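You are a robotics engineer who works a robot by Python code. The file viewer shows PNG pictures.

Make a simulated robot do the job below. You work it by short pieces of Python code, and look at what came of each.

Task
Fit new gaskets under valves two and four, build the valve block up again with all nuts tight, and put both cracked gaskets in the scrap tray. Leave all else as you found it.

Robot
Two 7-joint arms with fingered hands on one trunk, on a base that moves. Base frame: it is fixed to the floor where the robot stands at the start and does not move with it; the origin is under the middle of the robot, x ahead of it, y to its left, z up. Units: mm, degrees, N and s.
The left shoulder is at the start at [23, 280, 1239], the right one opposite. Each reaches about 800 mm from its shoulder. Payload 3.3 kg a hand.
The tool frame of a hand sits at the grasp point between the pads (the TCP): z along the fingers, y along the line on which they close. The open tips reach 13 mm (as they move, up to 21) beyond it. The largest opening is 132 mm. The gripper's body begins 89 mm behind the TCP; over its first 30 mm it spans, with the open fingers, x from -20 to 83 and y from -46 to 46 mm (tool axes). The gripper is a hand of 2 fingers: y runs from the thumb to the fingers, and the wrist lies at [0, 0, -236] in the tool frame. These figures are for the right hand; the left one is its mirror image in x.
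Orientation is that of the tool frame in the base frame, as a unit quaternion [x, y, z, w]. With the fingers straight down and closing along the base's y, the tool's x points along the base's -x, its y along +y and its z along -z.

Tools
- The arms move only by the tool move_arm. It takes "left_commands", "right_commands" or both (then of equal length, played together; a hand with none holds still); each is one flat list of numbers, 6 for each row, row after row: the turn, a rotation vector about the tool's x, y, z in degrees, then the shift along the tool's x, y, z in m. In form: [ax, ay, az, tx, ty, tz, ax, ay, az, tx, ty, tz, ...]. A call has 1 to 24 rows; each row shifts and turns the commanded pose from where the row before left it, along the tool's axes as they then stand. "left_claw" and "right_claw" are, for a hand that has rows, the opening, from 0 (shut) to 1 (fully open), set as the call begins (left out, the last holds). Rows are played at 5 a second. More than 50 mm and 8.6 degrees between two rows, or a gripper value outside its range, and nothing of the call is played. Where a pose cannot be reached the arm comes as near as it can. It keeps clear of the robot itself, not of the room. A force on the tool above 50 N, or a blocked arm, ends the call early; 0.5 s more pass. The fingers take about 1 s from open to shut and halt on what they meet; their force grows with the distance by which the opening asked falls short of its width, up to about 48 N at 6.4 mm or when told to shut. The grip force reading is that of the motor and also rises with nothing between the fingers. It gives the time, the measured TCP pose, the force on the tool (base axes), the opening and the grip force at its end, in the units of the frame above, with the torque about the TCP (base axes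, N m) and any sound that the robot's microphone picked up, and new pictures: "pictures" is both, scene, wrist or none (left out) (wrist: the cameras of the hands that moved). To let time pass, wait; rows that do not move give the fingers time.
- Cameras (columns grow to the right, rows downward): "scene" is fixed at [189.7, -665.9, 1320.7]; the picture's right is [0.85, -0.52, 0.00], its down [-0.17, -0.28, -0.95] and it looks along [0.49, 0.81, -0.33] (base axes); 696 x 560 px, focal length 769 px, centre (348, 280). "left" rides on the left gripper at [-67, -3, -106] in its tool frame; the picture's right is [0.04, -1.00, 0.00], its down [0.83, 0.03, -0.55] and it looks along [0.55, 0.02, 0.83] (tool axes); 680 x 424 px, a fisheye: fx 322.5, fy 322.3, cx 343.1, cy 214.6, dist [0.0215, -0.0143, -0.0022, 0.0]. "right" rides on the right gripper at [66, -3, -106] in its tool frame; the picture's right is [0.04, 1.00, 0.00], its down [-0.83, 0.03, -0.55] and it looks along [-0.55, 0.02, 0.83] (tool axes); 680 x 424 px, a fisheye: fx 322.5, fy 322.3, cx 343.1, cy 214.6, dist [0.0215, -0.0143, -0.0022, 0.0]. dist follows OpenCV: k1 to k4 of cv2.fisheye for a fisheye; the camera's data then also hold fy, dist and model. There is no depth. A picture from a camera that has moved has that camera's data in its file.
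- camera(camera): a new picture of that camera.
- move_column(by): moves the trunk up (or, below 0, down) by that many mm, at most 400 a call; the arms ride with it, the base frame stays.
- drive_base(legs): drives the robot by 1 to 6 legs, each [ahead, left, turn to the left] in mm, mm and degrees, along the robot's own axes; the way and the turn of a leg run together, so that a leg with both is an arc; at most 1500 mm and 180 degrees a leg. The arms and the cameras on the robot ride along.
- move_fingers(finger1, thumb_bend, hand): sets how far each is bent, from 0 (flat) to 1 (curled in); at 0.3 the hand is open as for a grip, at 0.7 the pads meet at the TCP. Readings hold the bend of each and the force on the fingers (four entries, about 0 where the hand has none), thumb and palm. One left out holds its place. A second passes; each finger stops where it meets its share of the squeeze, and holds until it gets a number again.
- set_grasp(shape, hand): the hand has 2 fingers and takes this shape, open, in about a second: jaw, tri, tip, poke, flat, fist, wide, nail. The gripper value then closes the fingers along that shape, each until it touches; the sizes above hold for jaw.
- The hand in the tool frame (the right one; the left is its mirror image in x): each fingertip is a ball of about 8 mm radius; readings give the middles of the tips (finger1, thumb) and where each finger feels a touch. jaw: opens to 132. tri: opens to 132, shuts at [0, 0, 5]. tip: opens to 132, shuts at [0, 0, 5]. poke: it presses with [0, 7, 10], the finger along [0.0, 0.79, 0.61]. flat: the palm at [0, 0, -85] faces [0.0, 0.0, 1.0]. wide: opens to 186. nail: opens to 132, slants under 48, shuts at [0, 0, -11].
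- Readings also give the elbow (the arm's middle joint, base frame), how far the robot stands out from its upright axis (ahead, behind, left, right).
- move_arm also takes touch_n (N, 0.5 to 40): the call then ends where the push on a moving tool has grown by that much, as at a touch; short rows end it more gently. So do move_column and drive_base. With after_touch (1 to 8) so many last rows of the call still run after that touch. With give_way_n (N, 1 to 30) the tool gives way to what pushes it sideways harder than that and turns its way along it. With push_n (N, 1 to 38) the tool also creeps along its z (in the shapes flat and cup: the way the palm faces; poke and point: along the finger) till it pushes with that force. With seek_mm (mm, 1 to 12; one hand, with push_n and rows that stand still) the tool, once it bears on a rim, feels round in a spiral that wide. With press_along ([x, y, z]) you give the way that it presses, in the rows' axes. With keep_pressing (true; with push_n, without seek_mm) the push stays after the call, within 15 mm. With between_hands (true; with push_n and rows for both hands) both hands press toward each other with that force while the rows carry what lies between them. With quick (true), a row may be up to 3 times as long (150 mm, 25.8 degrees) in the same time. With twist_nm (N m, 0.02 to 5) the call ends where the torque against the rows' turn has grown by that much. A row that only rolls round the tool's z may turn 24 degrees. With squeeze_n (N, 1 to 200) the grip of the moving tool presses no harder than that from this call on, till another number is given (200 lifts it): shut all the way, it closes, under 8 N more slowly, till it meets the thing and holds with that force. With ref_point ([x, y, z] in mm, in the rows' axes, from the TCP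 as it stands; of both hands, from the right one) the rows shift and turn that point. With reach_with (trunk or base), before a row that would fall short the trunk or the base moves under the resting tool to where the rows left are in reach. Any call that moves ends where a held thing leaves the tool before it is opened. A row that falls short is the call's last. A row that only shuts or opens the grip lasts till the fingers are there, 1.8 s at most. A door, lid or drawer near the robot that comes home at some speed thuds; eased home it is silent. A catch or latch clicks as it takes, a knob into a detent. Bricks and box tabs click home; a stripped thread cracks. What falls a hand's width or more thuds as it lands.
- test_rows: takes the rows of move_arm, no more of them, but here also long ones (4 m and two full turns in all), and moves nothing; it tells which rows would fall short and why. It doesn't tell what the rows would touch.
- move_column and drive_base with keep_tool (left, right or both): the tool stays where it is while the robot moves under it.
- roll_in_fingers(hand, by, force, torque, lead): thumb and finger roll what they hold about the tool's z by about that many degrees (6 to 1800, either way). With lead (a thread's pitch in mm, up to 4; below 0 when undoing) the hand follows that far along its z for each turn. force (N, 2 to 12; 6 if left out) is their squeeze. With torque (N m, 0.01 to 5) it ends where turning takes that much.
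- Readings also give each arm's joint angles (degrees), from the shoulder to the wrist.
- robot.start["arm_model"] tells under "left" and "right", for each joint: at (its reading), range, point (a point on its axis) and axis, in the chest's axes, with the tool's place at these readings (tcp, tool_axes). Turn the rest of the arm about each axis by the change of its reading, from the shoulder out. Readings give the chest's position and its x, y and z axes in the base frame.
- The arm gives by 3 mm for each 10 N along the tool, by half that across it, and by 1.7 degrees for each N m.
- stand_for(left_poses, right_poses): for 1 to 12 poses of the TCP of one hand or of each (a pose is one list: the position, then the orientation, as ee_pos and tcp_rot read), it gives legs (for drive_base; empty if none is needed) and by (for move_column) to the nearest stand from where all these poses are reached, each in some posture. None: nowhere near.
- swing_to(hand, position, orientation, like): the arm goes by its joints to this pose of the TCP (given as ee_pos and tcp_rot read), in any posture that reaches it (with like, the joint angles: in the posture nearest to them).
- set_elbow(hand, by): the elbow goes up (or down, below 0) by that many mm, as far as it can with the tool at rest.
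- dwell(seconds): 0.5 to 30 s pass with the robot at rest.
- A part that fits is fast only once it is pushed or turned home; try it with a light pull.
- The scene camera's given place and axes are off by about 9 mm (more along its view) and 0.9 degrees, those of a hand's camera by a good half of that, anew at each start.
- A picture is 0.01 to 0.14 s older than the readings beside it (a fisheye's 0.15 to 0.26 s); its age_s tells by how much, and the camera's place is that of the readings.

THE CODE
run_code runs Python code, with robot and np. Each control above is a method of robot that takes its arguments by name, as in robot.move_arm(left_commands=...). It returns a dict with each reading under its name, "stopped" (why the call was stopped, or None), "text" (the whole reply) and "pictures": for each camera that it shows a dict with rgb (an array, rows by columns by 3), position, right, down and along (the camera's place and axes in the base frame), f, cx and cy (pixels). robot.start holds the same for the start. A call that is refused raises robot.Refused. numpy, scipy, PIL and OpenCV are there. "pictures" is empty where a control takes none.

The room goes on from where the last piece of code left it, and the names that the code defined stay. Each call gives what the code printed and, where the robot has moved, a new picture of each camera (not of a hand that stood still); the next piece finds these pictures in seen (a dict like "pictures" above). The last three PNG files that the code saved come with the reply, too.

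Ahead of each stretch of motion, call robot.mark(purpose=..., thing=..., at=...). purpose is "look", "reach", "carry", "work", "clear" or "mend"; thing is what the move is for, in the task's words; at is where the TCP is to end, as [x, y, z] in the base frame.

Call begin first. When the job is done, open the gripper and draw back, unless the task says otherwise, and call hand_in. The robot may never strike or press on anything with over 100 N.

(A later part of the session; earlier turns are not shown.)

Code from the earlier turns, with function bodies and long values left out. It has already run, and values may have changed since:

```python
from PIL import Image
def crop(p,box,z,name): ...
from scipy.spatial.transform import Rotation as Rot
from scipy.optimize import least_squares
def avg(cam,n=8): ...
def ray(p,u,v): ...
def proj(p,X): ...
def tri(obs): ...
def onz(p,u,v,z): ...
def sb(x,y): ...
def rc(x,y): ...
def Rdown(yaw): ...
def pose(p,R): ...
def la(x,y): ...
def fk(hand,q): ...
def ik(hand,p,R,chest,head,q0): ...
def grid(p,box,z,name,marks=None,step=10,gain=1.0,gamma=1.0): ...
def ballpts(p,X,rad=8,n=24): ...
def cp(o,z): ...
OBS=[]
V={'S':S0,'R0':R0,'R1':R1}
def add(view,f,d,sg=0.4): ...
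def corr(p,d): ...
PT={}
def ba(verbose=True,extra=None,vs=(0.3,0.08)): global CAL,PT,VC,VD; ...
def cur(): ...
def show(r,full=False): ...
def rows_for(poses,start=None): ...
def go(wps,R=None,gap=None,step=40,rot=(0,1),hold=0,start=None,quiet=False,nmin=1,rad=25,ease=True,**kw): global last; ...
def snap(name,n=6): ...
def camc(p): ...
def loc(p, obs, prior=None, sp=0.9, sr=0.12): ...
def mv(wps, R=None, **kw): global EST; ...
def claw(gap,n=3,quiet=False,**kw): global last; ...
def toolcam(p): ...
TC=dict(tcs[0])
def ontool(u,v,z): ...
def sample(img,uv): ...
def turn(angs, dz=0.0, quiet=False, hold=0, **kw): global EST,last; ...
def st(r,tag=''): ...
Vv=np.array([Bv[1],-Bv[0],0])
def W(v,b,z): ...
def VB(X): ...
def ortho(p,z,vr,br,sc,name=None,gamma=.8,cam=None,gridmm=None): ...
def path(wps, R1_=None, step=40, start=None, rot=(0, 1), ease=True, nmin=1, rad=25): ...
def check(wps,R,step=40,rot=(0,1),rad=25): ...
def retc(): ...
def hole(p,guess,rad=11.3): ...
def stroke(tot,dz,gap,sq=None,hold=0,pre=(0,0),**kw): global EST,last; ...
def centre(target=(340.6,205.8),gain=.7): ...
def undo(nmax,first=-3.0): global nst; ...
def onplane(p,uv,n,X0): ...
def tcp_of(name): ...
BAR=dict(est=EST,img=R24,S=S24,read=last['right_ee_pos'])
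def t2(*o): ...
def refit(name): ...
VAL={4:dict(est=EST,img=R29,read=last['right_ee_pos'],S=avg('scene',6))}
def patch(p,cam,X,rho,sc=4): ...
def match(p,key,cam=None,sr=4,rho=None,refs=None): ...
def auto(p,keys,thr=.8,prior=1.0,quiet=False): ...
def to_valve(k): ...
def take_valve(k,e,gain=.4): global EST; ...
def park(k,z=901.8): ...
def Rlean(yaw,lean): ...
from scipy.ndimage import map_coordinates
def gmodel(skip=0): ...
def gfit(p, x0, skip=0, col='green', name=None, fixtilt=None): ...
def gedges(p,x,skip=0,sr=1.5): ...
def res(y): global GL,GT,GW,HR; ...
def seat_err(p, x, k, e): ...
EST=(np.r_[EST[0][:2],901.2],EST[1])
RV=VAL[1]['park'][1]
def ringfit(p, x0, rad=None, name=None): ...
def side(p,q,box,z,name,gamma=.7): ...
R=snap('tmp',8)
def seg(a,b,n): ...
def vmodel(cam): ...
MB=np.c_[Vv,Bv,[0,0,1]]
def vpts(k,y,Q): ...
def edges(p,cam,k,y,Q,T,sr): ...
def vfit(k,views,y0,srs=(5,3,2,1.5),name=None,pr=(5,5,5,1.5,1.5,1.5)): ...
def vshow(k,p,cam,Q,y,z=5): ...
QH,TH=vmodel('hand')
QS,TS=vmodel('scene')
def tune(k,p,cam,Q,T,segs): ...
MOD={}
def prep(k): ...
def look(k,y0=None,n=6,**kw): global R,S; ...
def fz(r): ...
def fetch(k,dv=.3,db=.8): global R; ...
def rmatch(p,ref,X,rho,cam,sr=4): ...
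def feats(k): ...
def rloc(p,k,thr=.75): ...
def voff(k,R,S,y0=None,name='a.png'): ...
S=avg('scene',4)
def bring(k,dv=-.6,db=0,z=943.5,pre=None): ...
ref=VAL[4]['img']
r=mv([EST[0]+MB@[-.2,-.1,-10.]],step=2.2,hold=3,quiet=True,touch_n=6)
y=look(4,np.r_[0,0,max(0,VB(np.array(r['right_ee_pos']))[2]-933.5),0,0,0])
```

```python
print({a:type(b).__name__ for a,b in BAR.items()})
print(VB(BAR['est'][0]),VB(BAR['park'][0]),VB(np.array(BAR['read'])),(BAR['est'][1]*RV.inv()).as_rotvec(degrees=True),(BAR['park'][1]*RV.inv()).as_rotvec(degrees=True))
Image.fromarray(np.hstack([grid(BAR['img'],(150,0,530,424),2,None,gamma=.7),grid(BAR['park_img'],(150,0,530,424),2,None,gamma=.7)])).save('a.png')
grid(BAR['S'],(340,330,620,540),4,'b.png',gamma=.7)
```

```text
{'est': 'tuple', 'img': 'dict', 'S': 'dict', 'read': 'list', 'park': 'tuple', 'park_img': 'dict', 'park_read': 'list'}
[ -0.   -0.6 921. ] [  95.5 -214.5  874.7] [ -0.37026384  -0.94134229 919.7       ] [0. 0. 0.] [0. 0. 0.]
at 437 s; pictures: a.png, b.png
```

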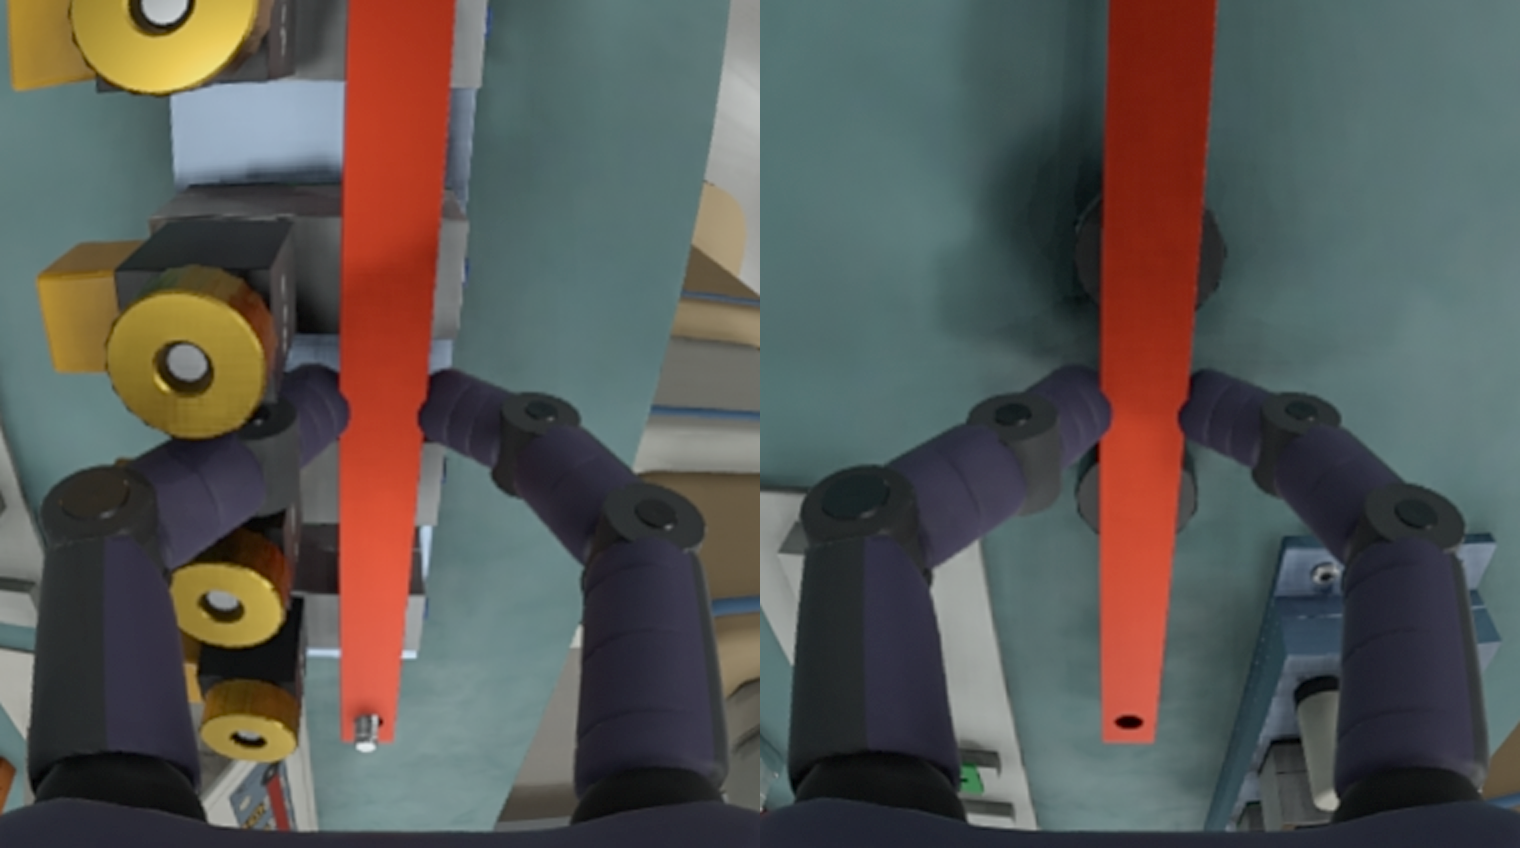

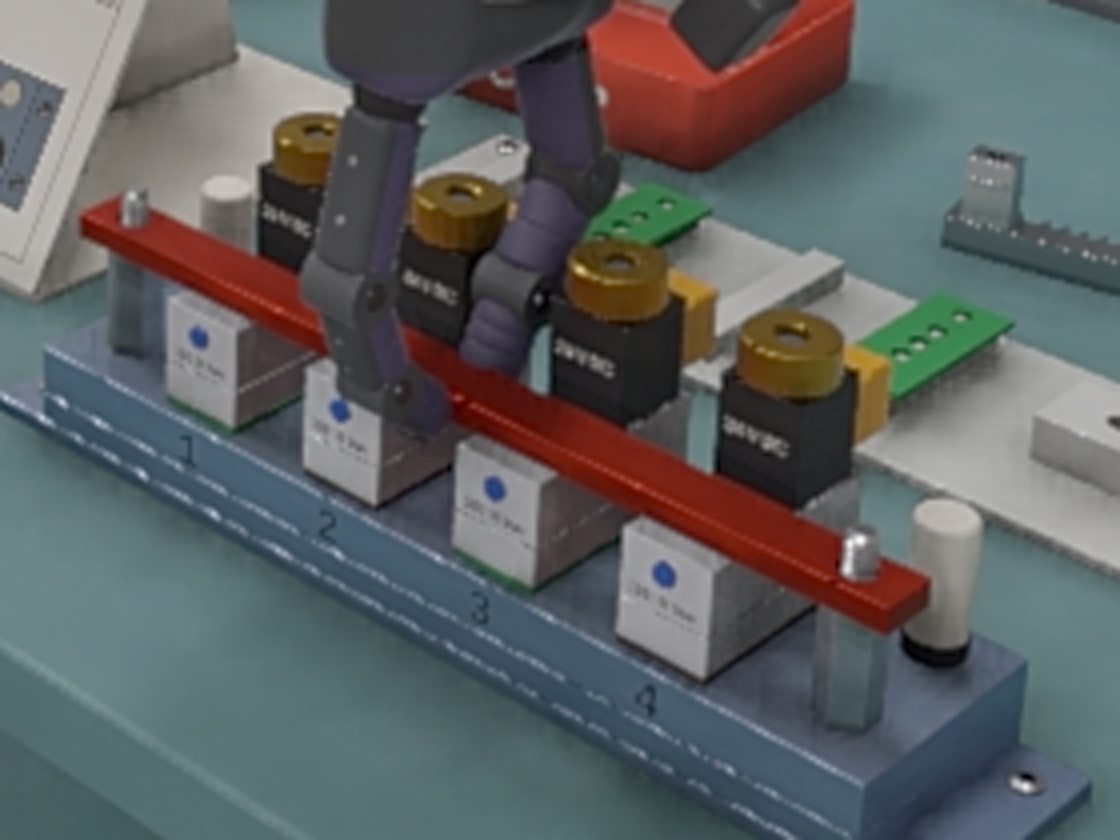

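```python
robot.mark(purpose="clear",thing="valve four",at=list(map(float,np.r_[EST[0][:2],968])))
claw(54,n=1,quiet=True);p=EST[0].copy()
g=W(95.5,-214.5,895)
robot.mark(purpose="reach",thing="red clamp bar",at=list(map(float,W(95.5,-214.5,874.7))))
r=mv([np.r_[p[:2],982],np.r_[g[:2],982],g],step=42,hold=2,rad=18,quiet=True);fz(r)
R=snap('tmp',6);V.pop('tmp');S=avg('scene',6)
def barfit(p,cam,x0,lo=-134,hi=134,srs=(5,3,2,1.5),hole_=True,pr=(5,5,1,1,1,2),name=None,ends=(-1,)):
    # top face of the bar in cam's frame (TC: tool frame; x along the bar, left end at -x)
    im=p['rgb'].astype(np.float32);g=im[...,0]-(im[...,1]+im[...,2])/2
    xs=np.r_[np.arange(lo+4,-16,4.),np.arange(14,hi,4.)];P=[];N=[]
    for s in(-1,1): P.append(np.c_[xs,0*xs+s*BW,0*xs]);N.append(np.tile([0,s,0.],(len(xs),1)))
    ys=np.linspace(-6,6,7)
    for s in ends: P.append(np.c_[0*ys+s*BL,ys,0*ys]);N.append(np.tile([s,0,0.],(len(ys),1)))
    if hole_:
        t=np.radians(np.arange(0,360,20.));D=np.c_[np.cos(t),np.sin(t),0*t];P.append([-120,0,0]+D*4.7);N.append(-D)
    P=np.vstack(P);N=np.vstack(N);x=np.array(x0,float)
    tf=lambda x,Q:Rot.from_rotvec(np.radians(x[3:])).apply(Q)+x[:3]
    uv=proj(cam,tf(x,P));k=(uv[:,1]>4)&(uv[:,1]<410);P=P[k];N=N[k]
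    for sr in srs:
        uv=proj(cam,tf(x,P));n=proj(cam,tf(x,P+.1*N))-uv;n/=np.linalg.norm(n,axis=1)[:,None]
        t=np.arange(-sr,sr+.01,.1);Q=uv[:,None]+n[:,None]*t[None,:,None]
        G=map_coordinates(g,[Q[...,1],Q[...,0]],order=3);d=-np.gradient(G,axis=1);k=d.argmax(1);E=uv+n*t[k][:,None];w=d.max(1)>.5
        o=least_squares(lambda x:np.r_[((proj(cam,tf(x,P))-E)*n).sum(1)[w]/.3,(x-x0)/pr],x,loss='cauchy',f_scale=1.5 if sr<4 else 4);x=o.x
    sd=np.sqrt(np.diag(np.linalg.pinv(o.jac.T@o.jac)));print('bar in tool',x.round(2),'sd',sd.round(2),'med',np.median(np.abs(o.fun)).round(2))
    if name: grid(p,(290,0,400,424),3,name,[proj(cam,tf(x,P))],gamma=.7)
    return x
BW=8.85;BL=134.
xb0=barfit(BAR['img'],TC,np.array([0,0,1.,0,0,0]),hole_=False)
xb1=barfit(BAR['park_img'],TC,np.array([0,0,1.,0,0,0]),name='b.png')
xb=barfit(R,TC,np.array([0,0,21.3,0,0,0]),name='a.png')
```

```text
t 440.5 pos [  97.9 -214.1  894. ] est [  95.5 -214.5  895. ] F(v,b,z) [-0.12 -0.35 -0.27] M [-0.01 -0.03 -0.03] gap 55.7 None []
bar in tool [ 1.26  0.19 -0.12  0.14 -0.16  0.14] sd [0.45 0.02 0.21 0.84 0.13 0.02] med 0.31
bar in tool [ 1.53  0.36 -0.83 -0.1  -0.    0.12] sd [0.44 0.02 0.2  0.82 0.12 0.01] med 0.35
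bar in tool [ 2.64  2.72 17.43  0.16  0.01 -0.04] sd [0.52 0.02 0.28 0.84 0.17 0.02] med 0.36
at 440 s; pictures: scene, right, b.png, a.png
```

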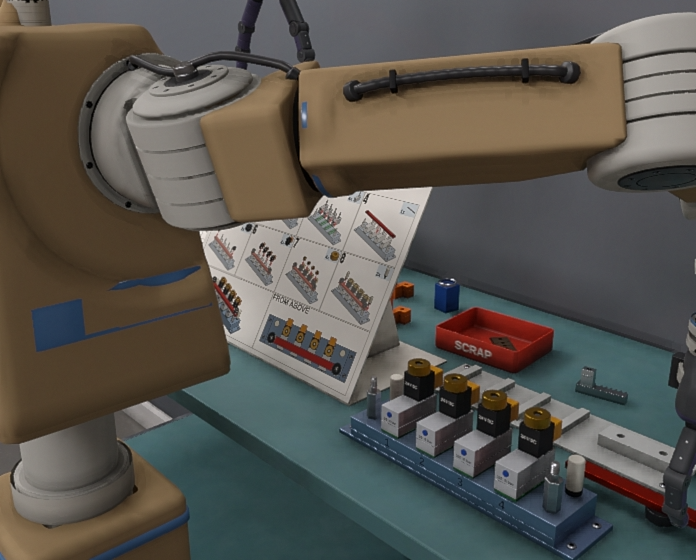

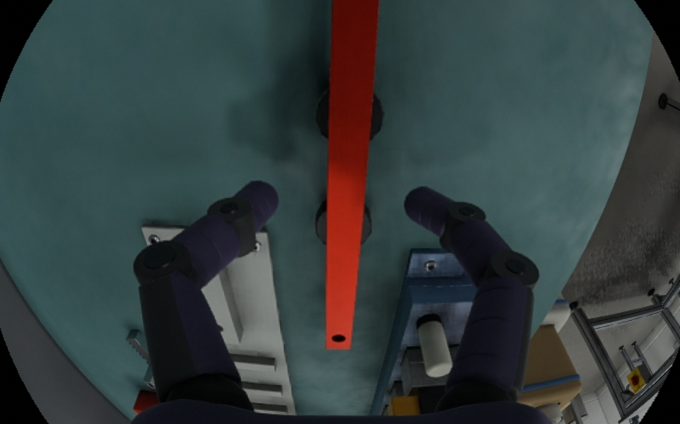

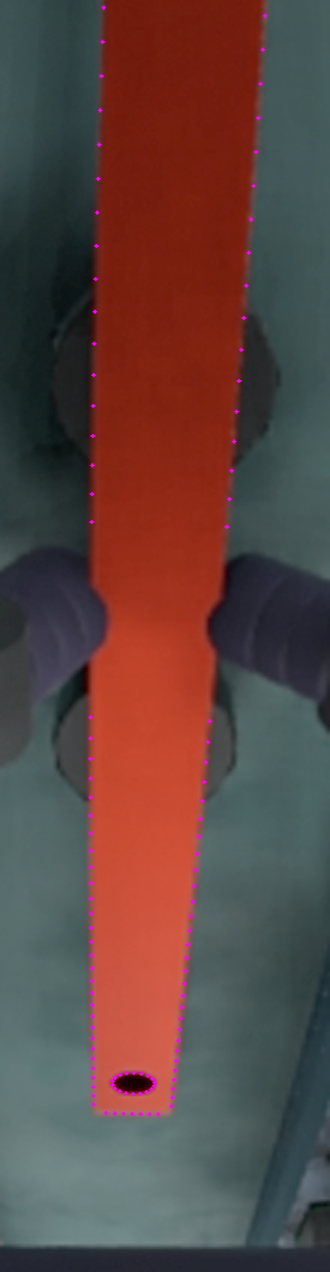

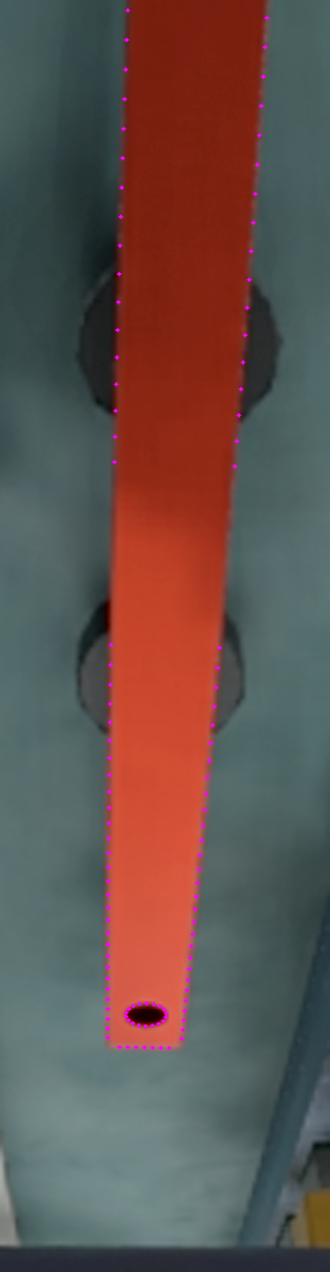

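```python
r=mv([W(94.6,-214.7,875.2)],gap=28,step=9,hold=2,quiet=True);fz(r)
R=snap('tmp',4);V.pop('tmp')
xb=barfit(R,TC,np.array([1.5,.3,-.5,0,0,0]))
```

```text
t 442.0 pos [  96.3 -213.   874.5] est [  94.6 -214.7  875.2] F(v,b,z) [-0.02 -0.63 -0.4 ] M [-0.01 -0.01 -0.03] gap 27.9 None []
bar in tool [ 3.06 -0.87 -2.3  -0.13  0.23  0.25] sd [0.42 0.02 0.2  0.82 0.13 0.01] med 0.31
at 442 s; pictures: scene, right
```

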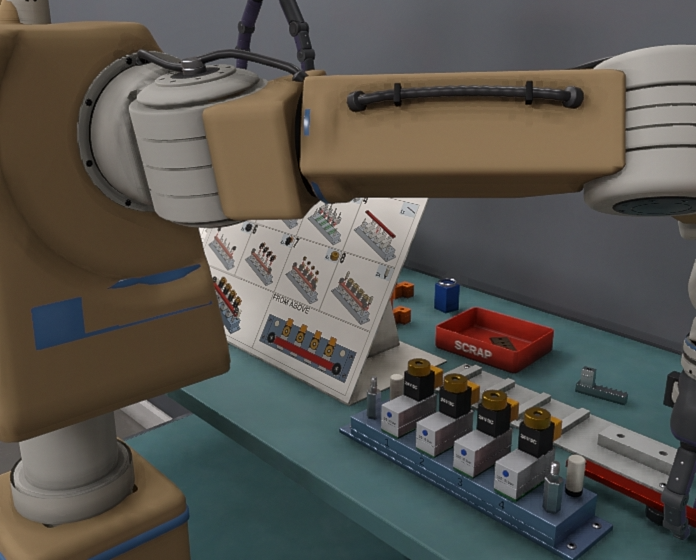

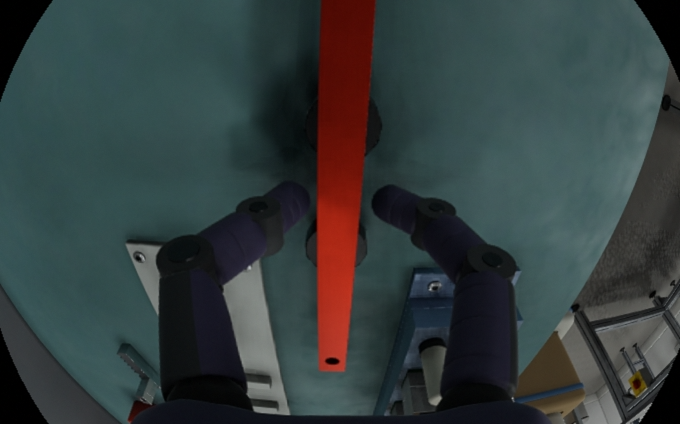

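```python
r=mv([EST[0]+MB@[.6,-.5,1.0]],step=3,quiet=True)
r=claw(0,n=3,squeeze_n=25,quiet=True);fz(r);print(r['right_touch'])
R=snap('tmp',4);V.pop('tmp')
xb=barfit(R,TC,np.array([1.5,.3,-.5,0,0,0]))
side(BAR['park_img'],R,(260,130,430,400),3,'a.png')
```

```text
t 444.1 pos [  97.2 -214.2  875.8] est [  95.2 -215.2  876.2] F(v,b,z) [ 0.18 -0.17  0.32] M [0. 0. 0.] gap 14.3 None []
[[0.1, 10.0, 4.1], [-0.1, -8.6, 3.6]]
bar in tool [ 2.11  1.69 -1.59  0.39 -0.27  0.2 ] sd [0.44 0.02 0.22 0.87 0.13 0.02] med 0.35
at 444 s; pictures: scene, right, a.png
```

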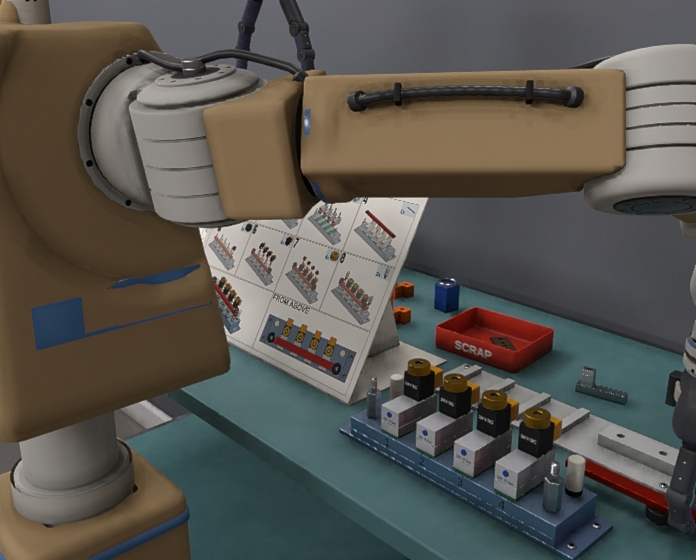

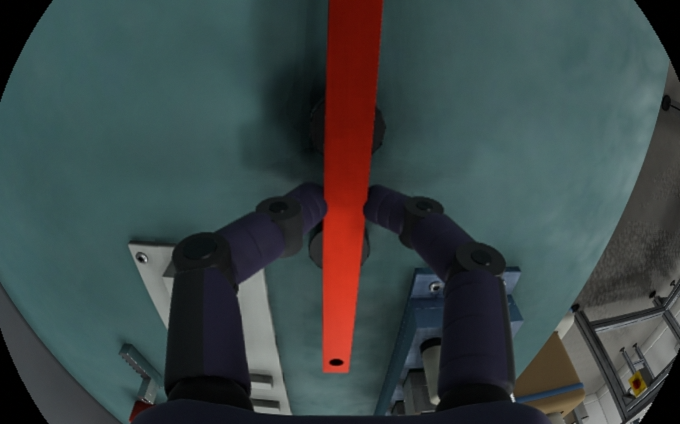

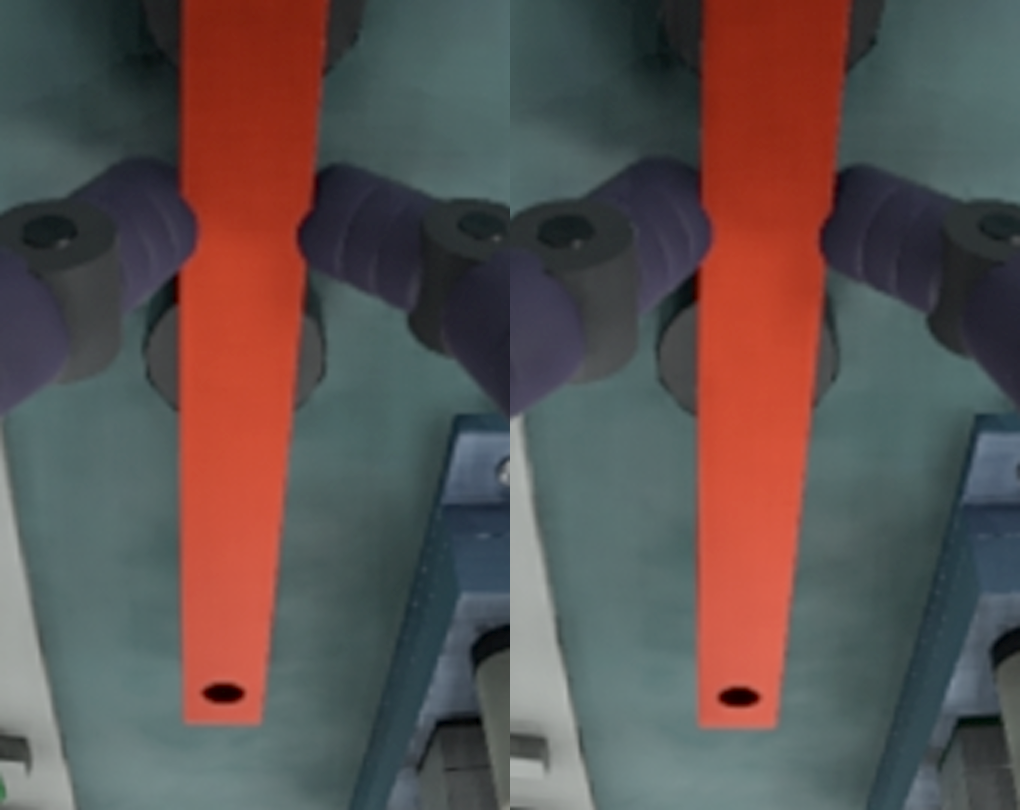

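```python
robot.mark(purpose="carry",thing="red clamp bar",at=list(map(float,W(1,-.4,920))))
p=EST[0].copy();g=W(.9,-.4,942)
r=mv([np.r_[p[:2],984],np.r_[g[:2],984],g],step=34,hold=3,rad=16,quiet=True);fz(r)
R=snap('tmp',8);V.pop('tmp');S=avg('scene',8)
xb=barfit(R,TC,xb)
grid(R,(280,290,400,400),7,'a.png',gamma=.7)
grid(S,(340,330,620,540),5,'b.png',gamma=.7)
```

```text
t 447.4 pos [  0.4   0.6 941.9] est [  0.9  -0.4 942. ] F(v,b,z) [ 0.2   0.29 -1.33] M [-0.01  0.02  0.  ] gap 14.3 None []
bar in tool [ 0.77  1.71 -1.24  0.97 -0.09  0.17] sd [0.46 0.02 0.22 0.93 0.13 0.02] med 0.37
at 447 s; pictures: scene, right, a.png, b.png
```

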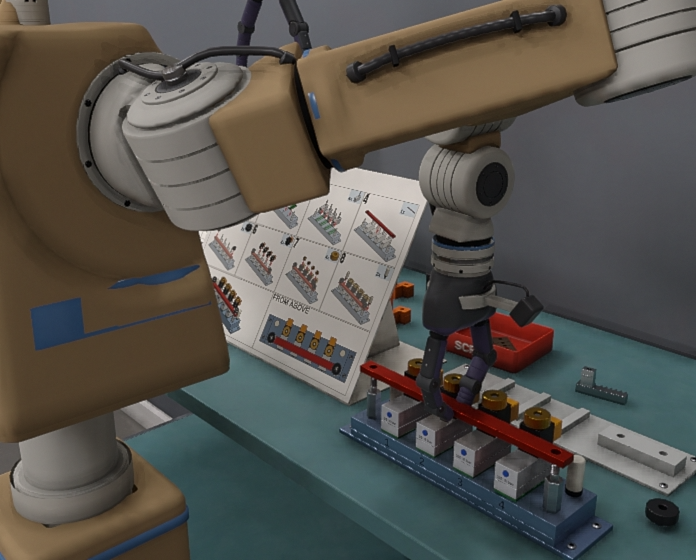

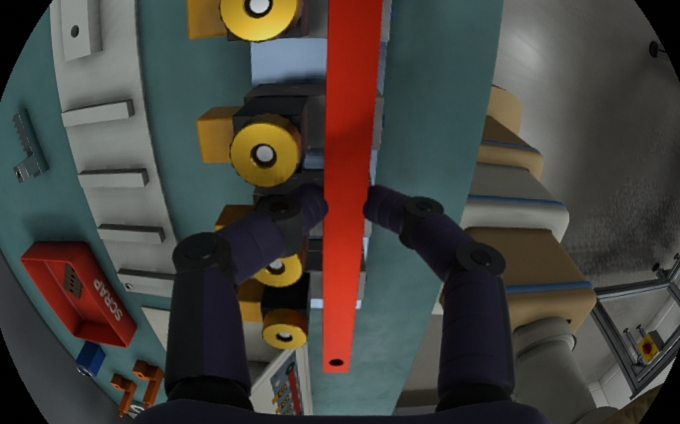

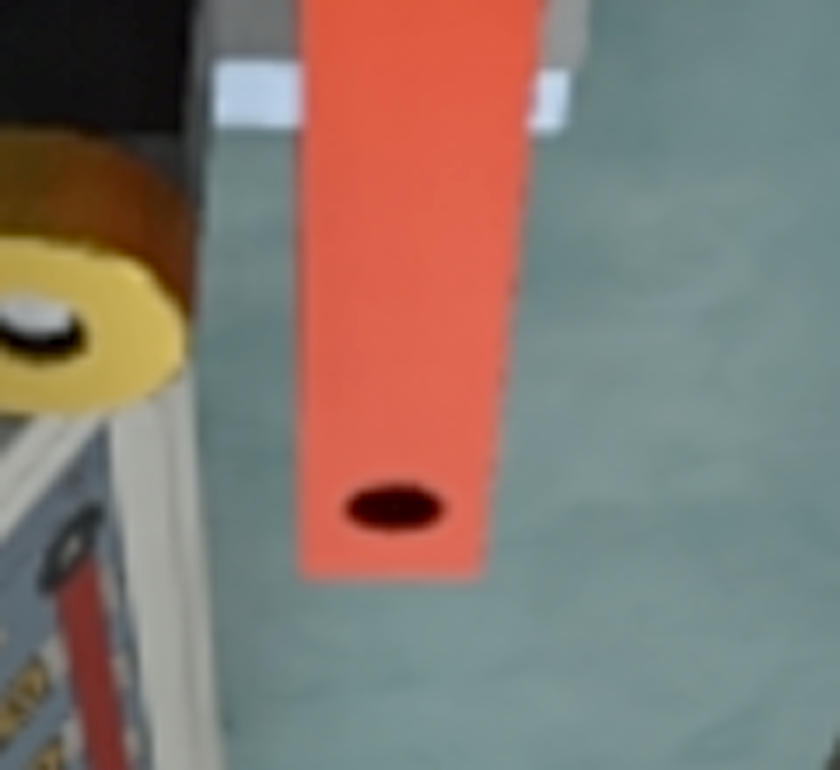

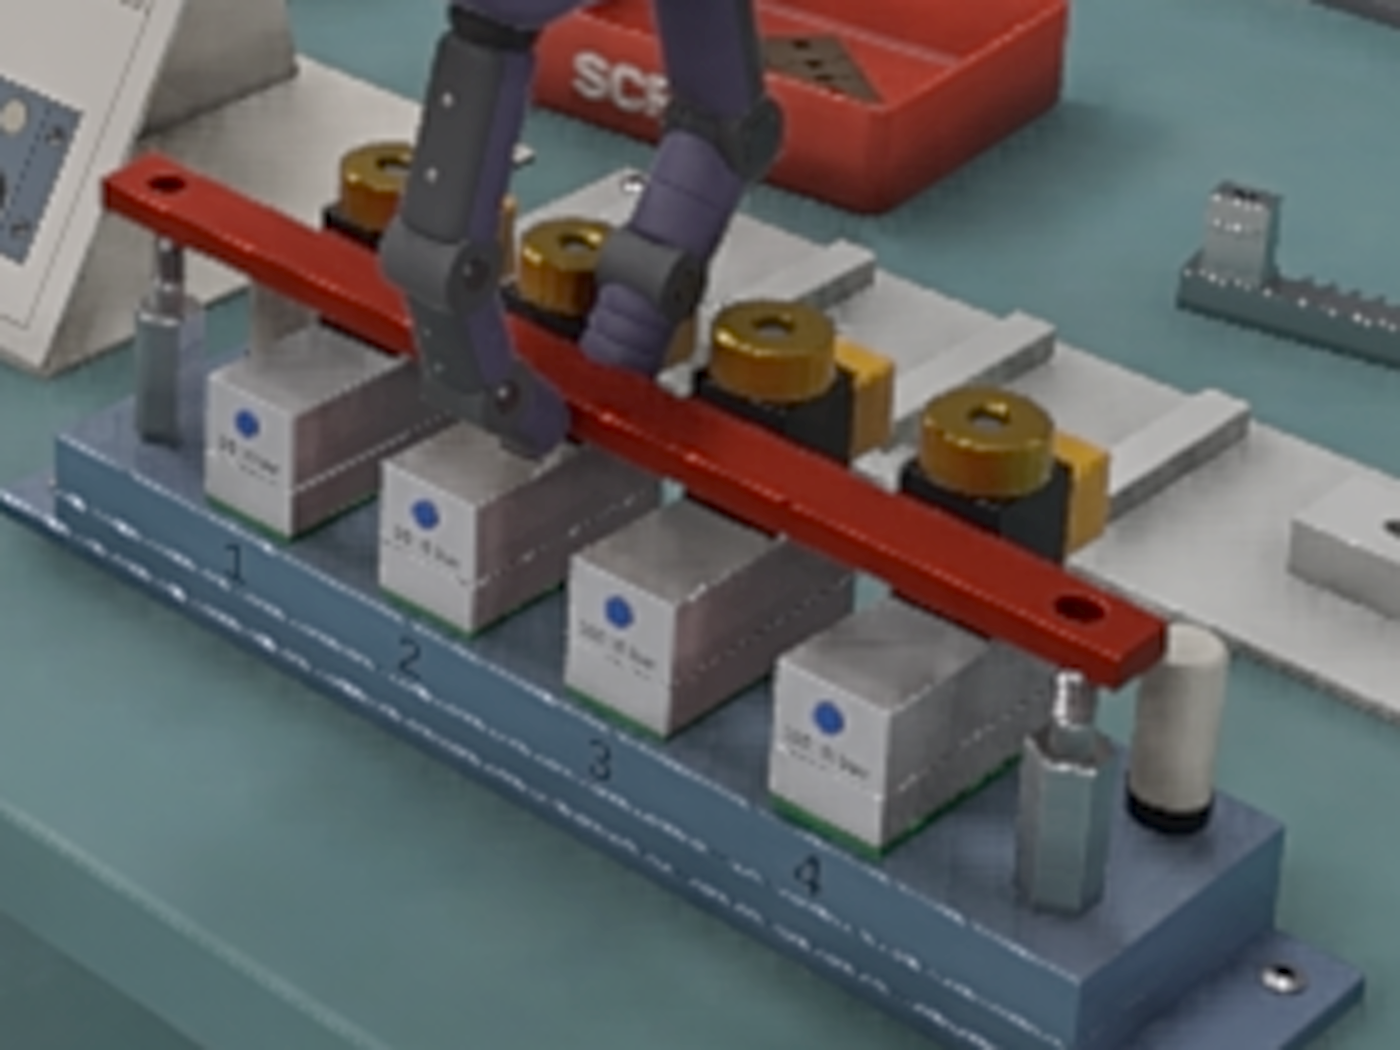

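```python
def holefit(p,cam,X,rad=4.65):
    im=p['rgb'].astype(np.float32);g=im[...,0];t=np.radians(np.arange(0,360,12.));D=np.c_[np.cos(t),np.sin(t),0*t]
    uv0=proj(cam,X);ring=lambda r:proj(cam,X+D*r)-uv0
    a,b=ring(rad+.9),ring(rad-.9)
    def sc(c): return np.mean(map_coordinates(g,[(c+a)[:,1],(c+a)[:,0]],order=3)-map_coordinates(g,[(c+b)[:,1],(c+b)[:,0]],order=3))
    c=uv0.copy()
    for stp,n in((.6,8),(.1,6)):
        cs=[c+[i*stp,j*stp] for i in range(-n,n+1) for j in range(-n,n+1)];s=[sc(x) for x in cs];c=cs[int(np.argmax(s))]
    return c,max(s)
def baroff(R,S,xb):
    e=auto(R,['h1','h2','pl3','pl4','pl','b1','b3','b4','silL'],thr=.8,prior=None)
    cam=R['cam'];Bc=np.c_[cam['right'],cam['down'],cam['along']];Bt=np.c_[TC['right'],TC['down'],TC['along']]
    toW=lambda X:cam['position']+Bc@Bt.T@(X-TC['position'])
    Rb=Rot.from_rotvec(np.radians(xb[3:]));out=[]
    for s,key in((-1,'studL'),(1,'studR')):
        H=toW(Rb.apply([s*120,0,0])+xb[:3]);c,q=holefit(S,VC['S'],H)
        v=VB(H)[0];d=ray(VC['S'],*c);o=VC['S']['position'];Hs=o+d*(v-VB(o)[0])/(d@Vv)
        print(key,'hand',(VB(H)-VB(PT[key])).round(2),'scene px',c.round(1),'pred',proj(VC['S'],H).round(1),round(q,1),'scene at that v',(VB(Hs)-VB(PT[key])).round(2),'scene at that z',(VB(onz(VC['S'],*c,H[2]))-VB(PT[key])).round(2))
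    for key in('studL','studR'): print(key,proj(VC['S'],PT[key]).round(1),[ (round(o[2],1),round(o[3],1)) for o in OBS if o[0]=='S' and o[1]==key])
baroff(R,S,xb)
Image.fromarray(np.hstack([grid(S,(350,350,400,410),14,None,[proj(VC['S'],np.array([PT['studL']+[0,0,z] for z in (-16,0,6,12)]))],gamma=.7),grid(S,(530,436,580,496),14,None,[proj(VC['S'],np.array([PT['studR']+[0,0,z] for z in (-16,0,6,12)]))],gamma=.7)])).save('a.png')
```

```text
h1 [75.2 31.1] 0.99 [-0.7 -0.9] R32
   pl3 [127.9 286. ] 0.94 [ 0.1 -1.5] R35
   b1 [284.  336.8] 0.97 [-0.9 -1.2] R22
   b3 [264.  155.1] 0.97 [-0.8 -1.2] R22
   silL [284.3 328.7] 0.62 [-0.7 -2. ] R2
offset from reading [ 0.66  1.17  0.14 -0.01  0.05  0.  ] res [-0.  -0.6  1.3  0.5 -0.6 -0.3 -0.2  0.4]
fit [  1.3   1.7 942. ] est [  0.9  -0.4 942. ]
studL hand [ 0.64  0.04 13.01] scene px [372.9 366.4] pred [373.5 366.6] 42.7 scene at that v [ 0.64  1.01 12.92] scene at that z [ 0.51  0.88 13.01]
studR hand [-0.04 -0.13 12.85] scene px [555.2 451.3] pred [556.3 451. ] 45.5 scene at that v [-0.04  0.96 12.04] scene at that z [-1.21  0.28 12.85]
studL [373.  377.1] [(373.4, 377.5)]
studR [555. 463.] [(554.6, 462.9)]
at 447 s; pictures: a.png
```

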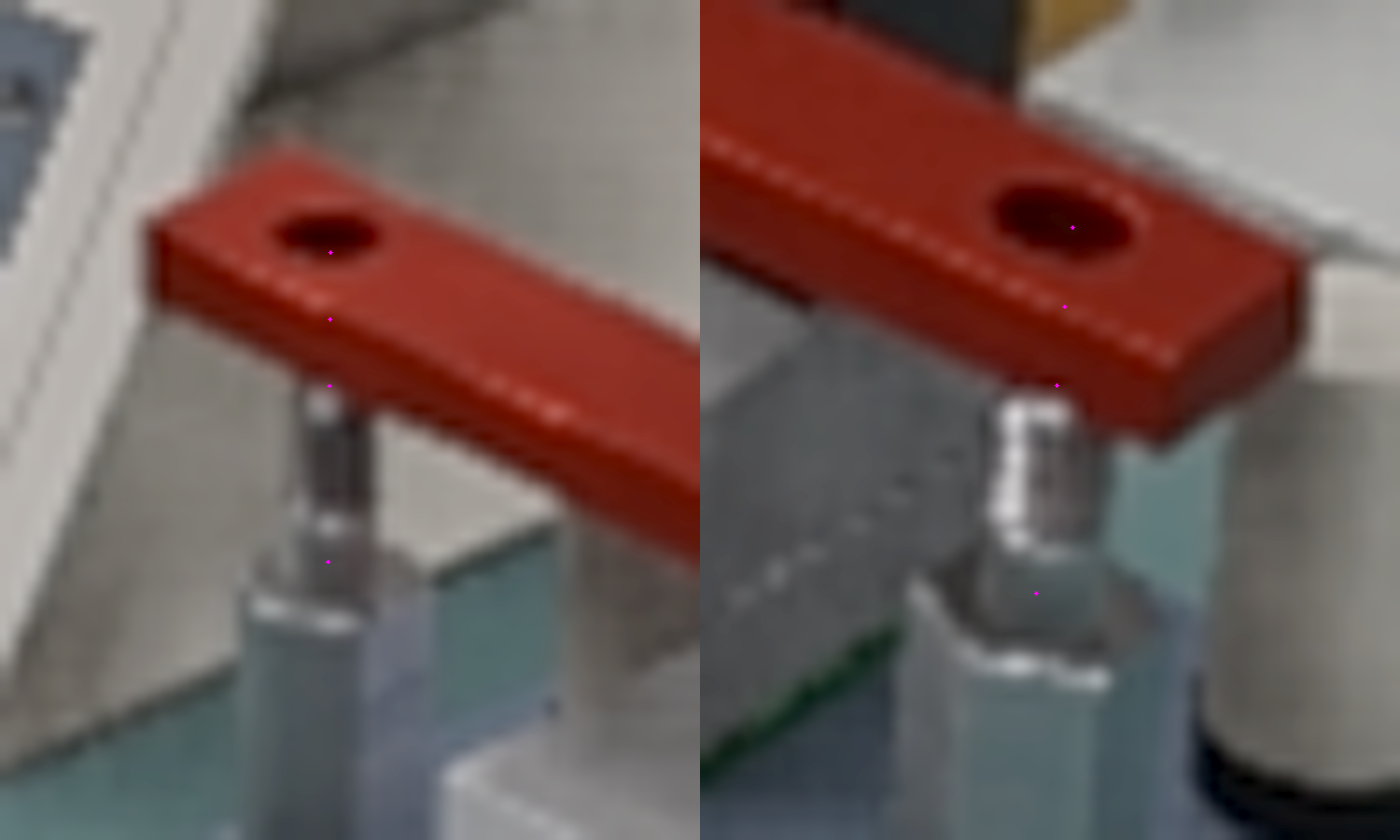

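```python
r=mv([EST[0]+MB@[0,-.2,-5.3]],step=3,hold=3,quiet=True);fz(r)
R=snap('tmp',8);V.pop('tmp');S=avg('scene',8)
xb=barfit(R,TC,xb);baroff(R,S,xb)
def ends(S,name='a.png'):
    Image.fromarray(np.hstack([grid(S,(350,355,400,415),14,None,[proj(VC['S'],np.array([PT['studL']+[0,0,z] for z in (-16,0,6)]))],gamma=.7),grid(S,(530,441,580,501),14,None,[proj(VC['S'],np.array([PT['studR']+[0,0,z] for z in (-16,0,6)]))],gamma=.7)])).save(name)
ends(S)
```

```text
t 448.5 pos [  1.2   0.6 937.4] est [  0.9  -0.6 936.7] F(v,b,z) [-0.14 -0.28 -0.96] M [-0.01 -0.02  0.03] gap 14.3 None []
bar in tool [ 0.9   1.63 -1.19  0.94 -0.13  0.18] sd [0.44 0.02 0.21 0.8  0.12 0.02] med 0.35
   h1 [71. 32.] 0.99 [ 0.1 -1.2] R32
   pl3 [126.2 289.4] 0.92 [ 0.7 -1.4] R35
   pl4 [185.7 298.2] 0.2 [-1.7 -1.1] R1
   b1 [283.8 344.6] 0.96 [-0.6 -1.1] R22
   b3 [262.1 161.5] 0.94 [-0.4 -1.3] R22
   silL [283.8 336.7] 0.61 [0.  0.5] R2
offset from reading [ 0.35  1.28 -0.12 -0.04  0.07  0.02] res [ 0.2 -0.6  1.2  0.6 -0.8 -0.3 -0.1  0.4]
fit [  1.7   1.8 937.3] est [  0.9  -0.6 936.7]
studL hand [ 1.12 -0.31  7.9 ] scene px [373.3 370.6] pred [374.  370.6] 42.6 scene at that v [1.12 0.82 7.5 ] scene at that z [0.54 0.24 7.9 ]
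studR hand [ 0.55 -0.48  7.69] scene px [555.2 456. ] pred [556.5 455.8] 42.6 scene at that v [0.55 0.82 6.88] scene at that z [-0.62  0.15  7.69]
studL [373.  377.1] [(373.4, 377.5)]
studR [555. 463.] [(554.6, 462.9)]
at 449 s; pictures: scene, right, a.png
```

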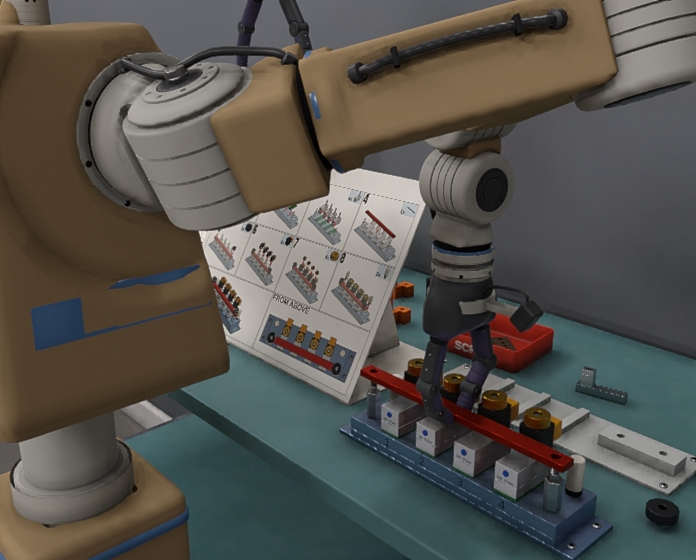

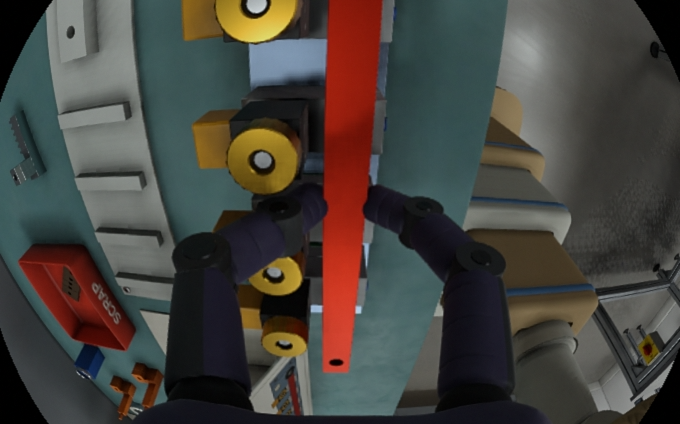

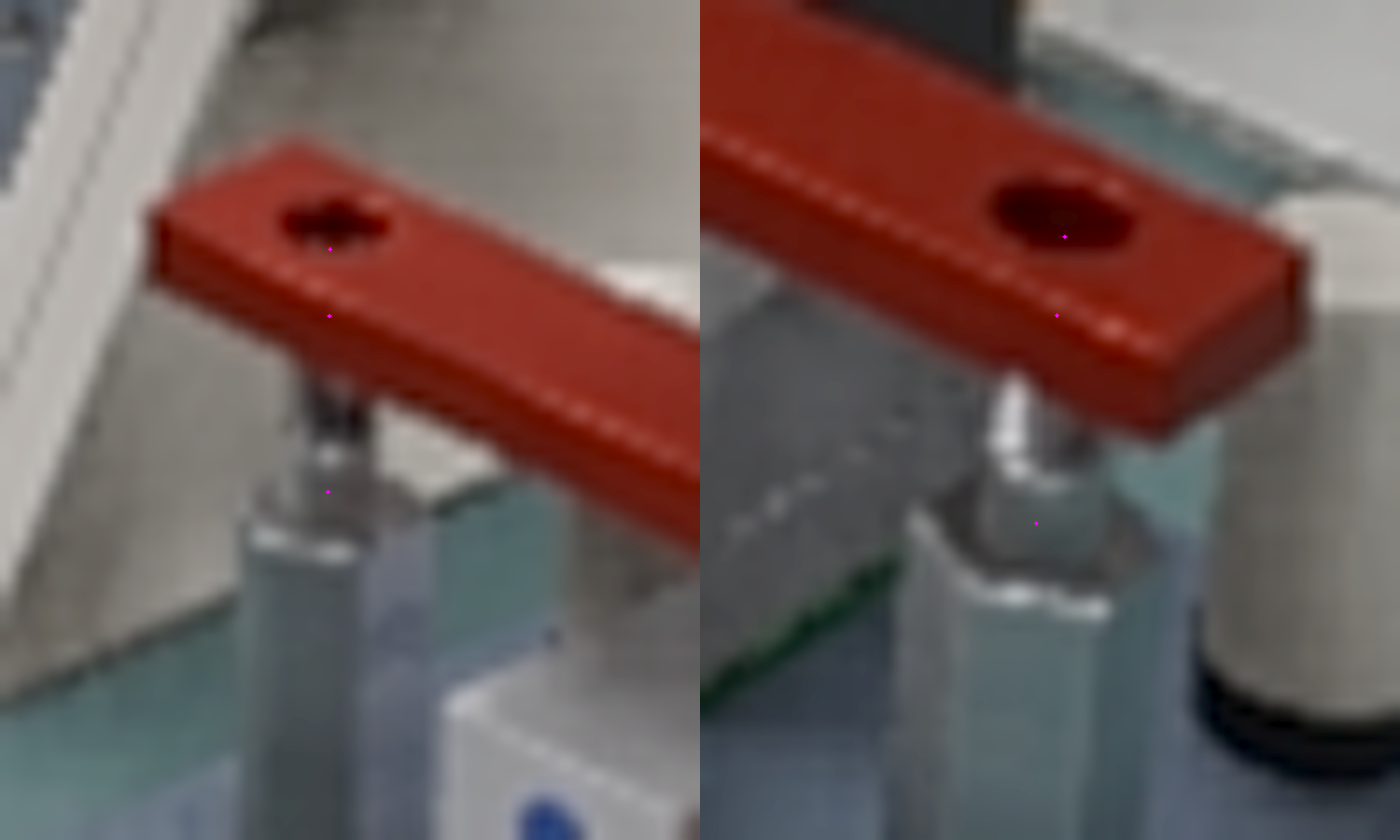

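```python
r=mv([EST[0]+MB@[-.5,-.3,-1],EST[0]+MB@[-.5,-.3,-7.5]],step=2.2,hold=2,rad=.3,quiet=True,touch_n=4);fz(r)
R=snap('tmp',6);V.pop('tmp');S=avg('scene',6)
xb=barfit(R,TC,xb);ends(S)
```

```text
t 450.1 pos [  1.4  -1.4 929.2] est [  0.4  -0.9 929.2] F(v,b,z) [-0.2   0.18 -1.09] M [-0.   -0.01 -0.01] gap 14.3 None []
bar in tool [ 1.02  1.63 -1.21  1.17 -0.17  0.15] sd [0.43 0.02 0.21 0.82 0.13 0.02] med 0.33
at 450 s; pictures: scene, right, a.png
```

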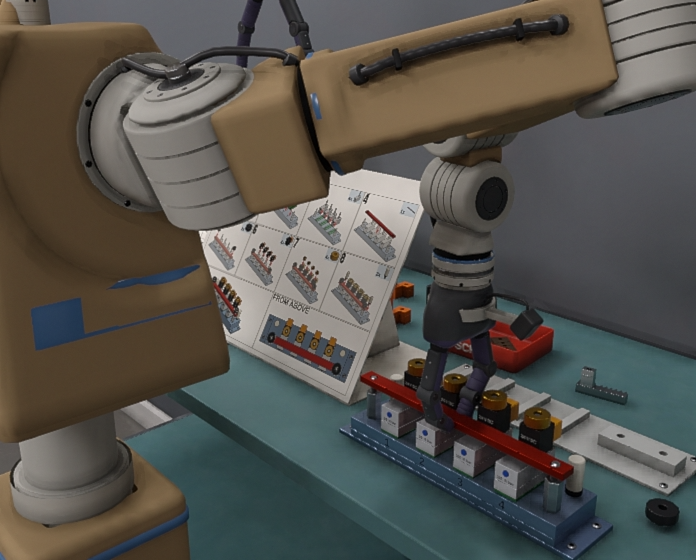

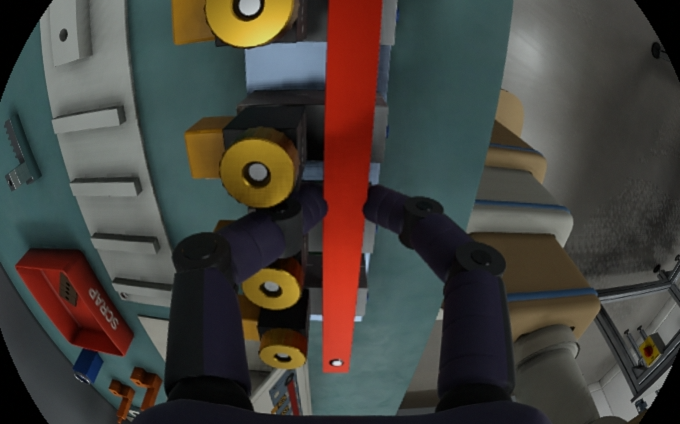

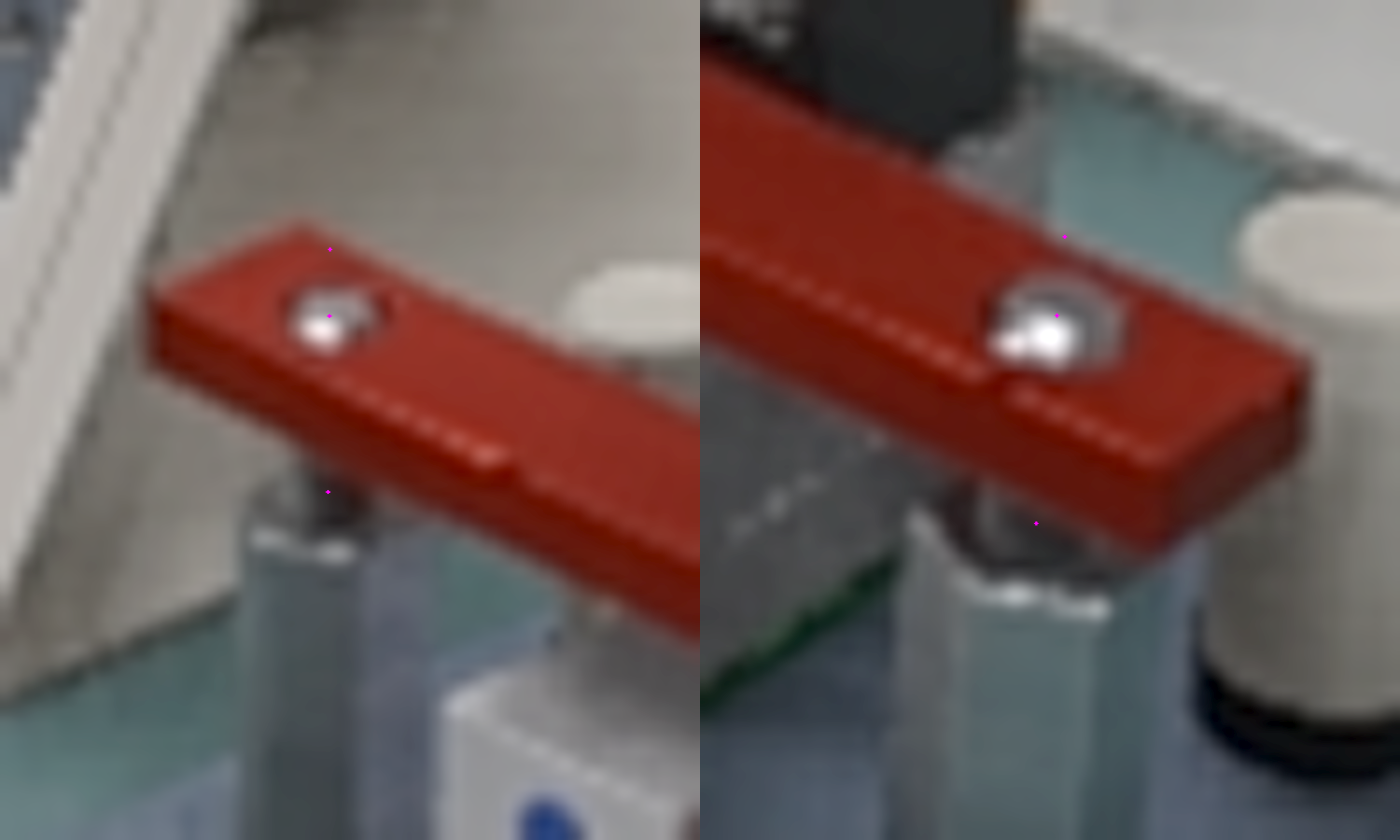

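```python
r=mv([EST[0]+MB@[0,0,-10.8]],step=2.8,hold=3,quiet=True,touch_n=5);fz(r)
R=snap('tmp',6);V.pop('tmp');S=avg('scene',6)
xb=barfit(R,TC,xb,hole_=False)
Image.fromarray(np.vstack([np.hstack([grid(q,(350,360,410,425),10,None,gamma=.7),grid(q,(525,450,585,515),10,None,gamma=.7)]) for q in (BAR['S'],S)])).save('a.png')
```

```text
t 451.9 pos [  2.7   0.1 920.2] est [  0.4  -0.9 918.4] F(v,b,z) [-0.33 -0.14 -0.7 ] M [-0.01  0.    0.01] gap 14.6 stopped in row 6 (right hand): the force on the tool changed by as much as was asked; the commanded pose now lies on the row's line, as far along as the tool got []
bar in tool [ 1.5   1.46 -1.46  0.71 -0.13  0.11] sd [0.44 0.02 0.21 0.97 0.13 0.02] med 0.31
at 452 s; pictures: scene, right, a.png
```

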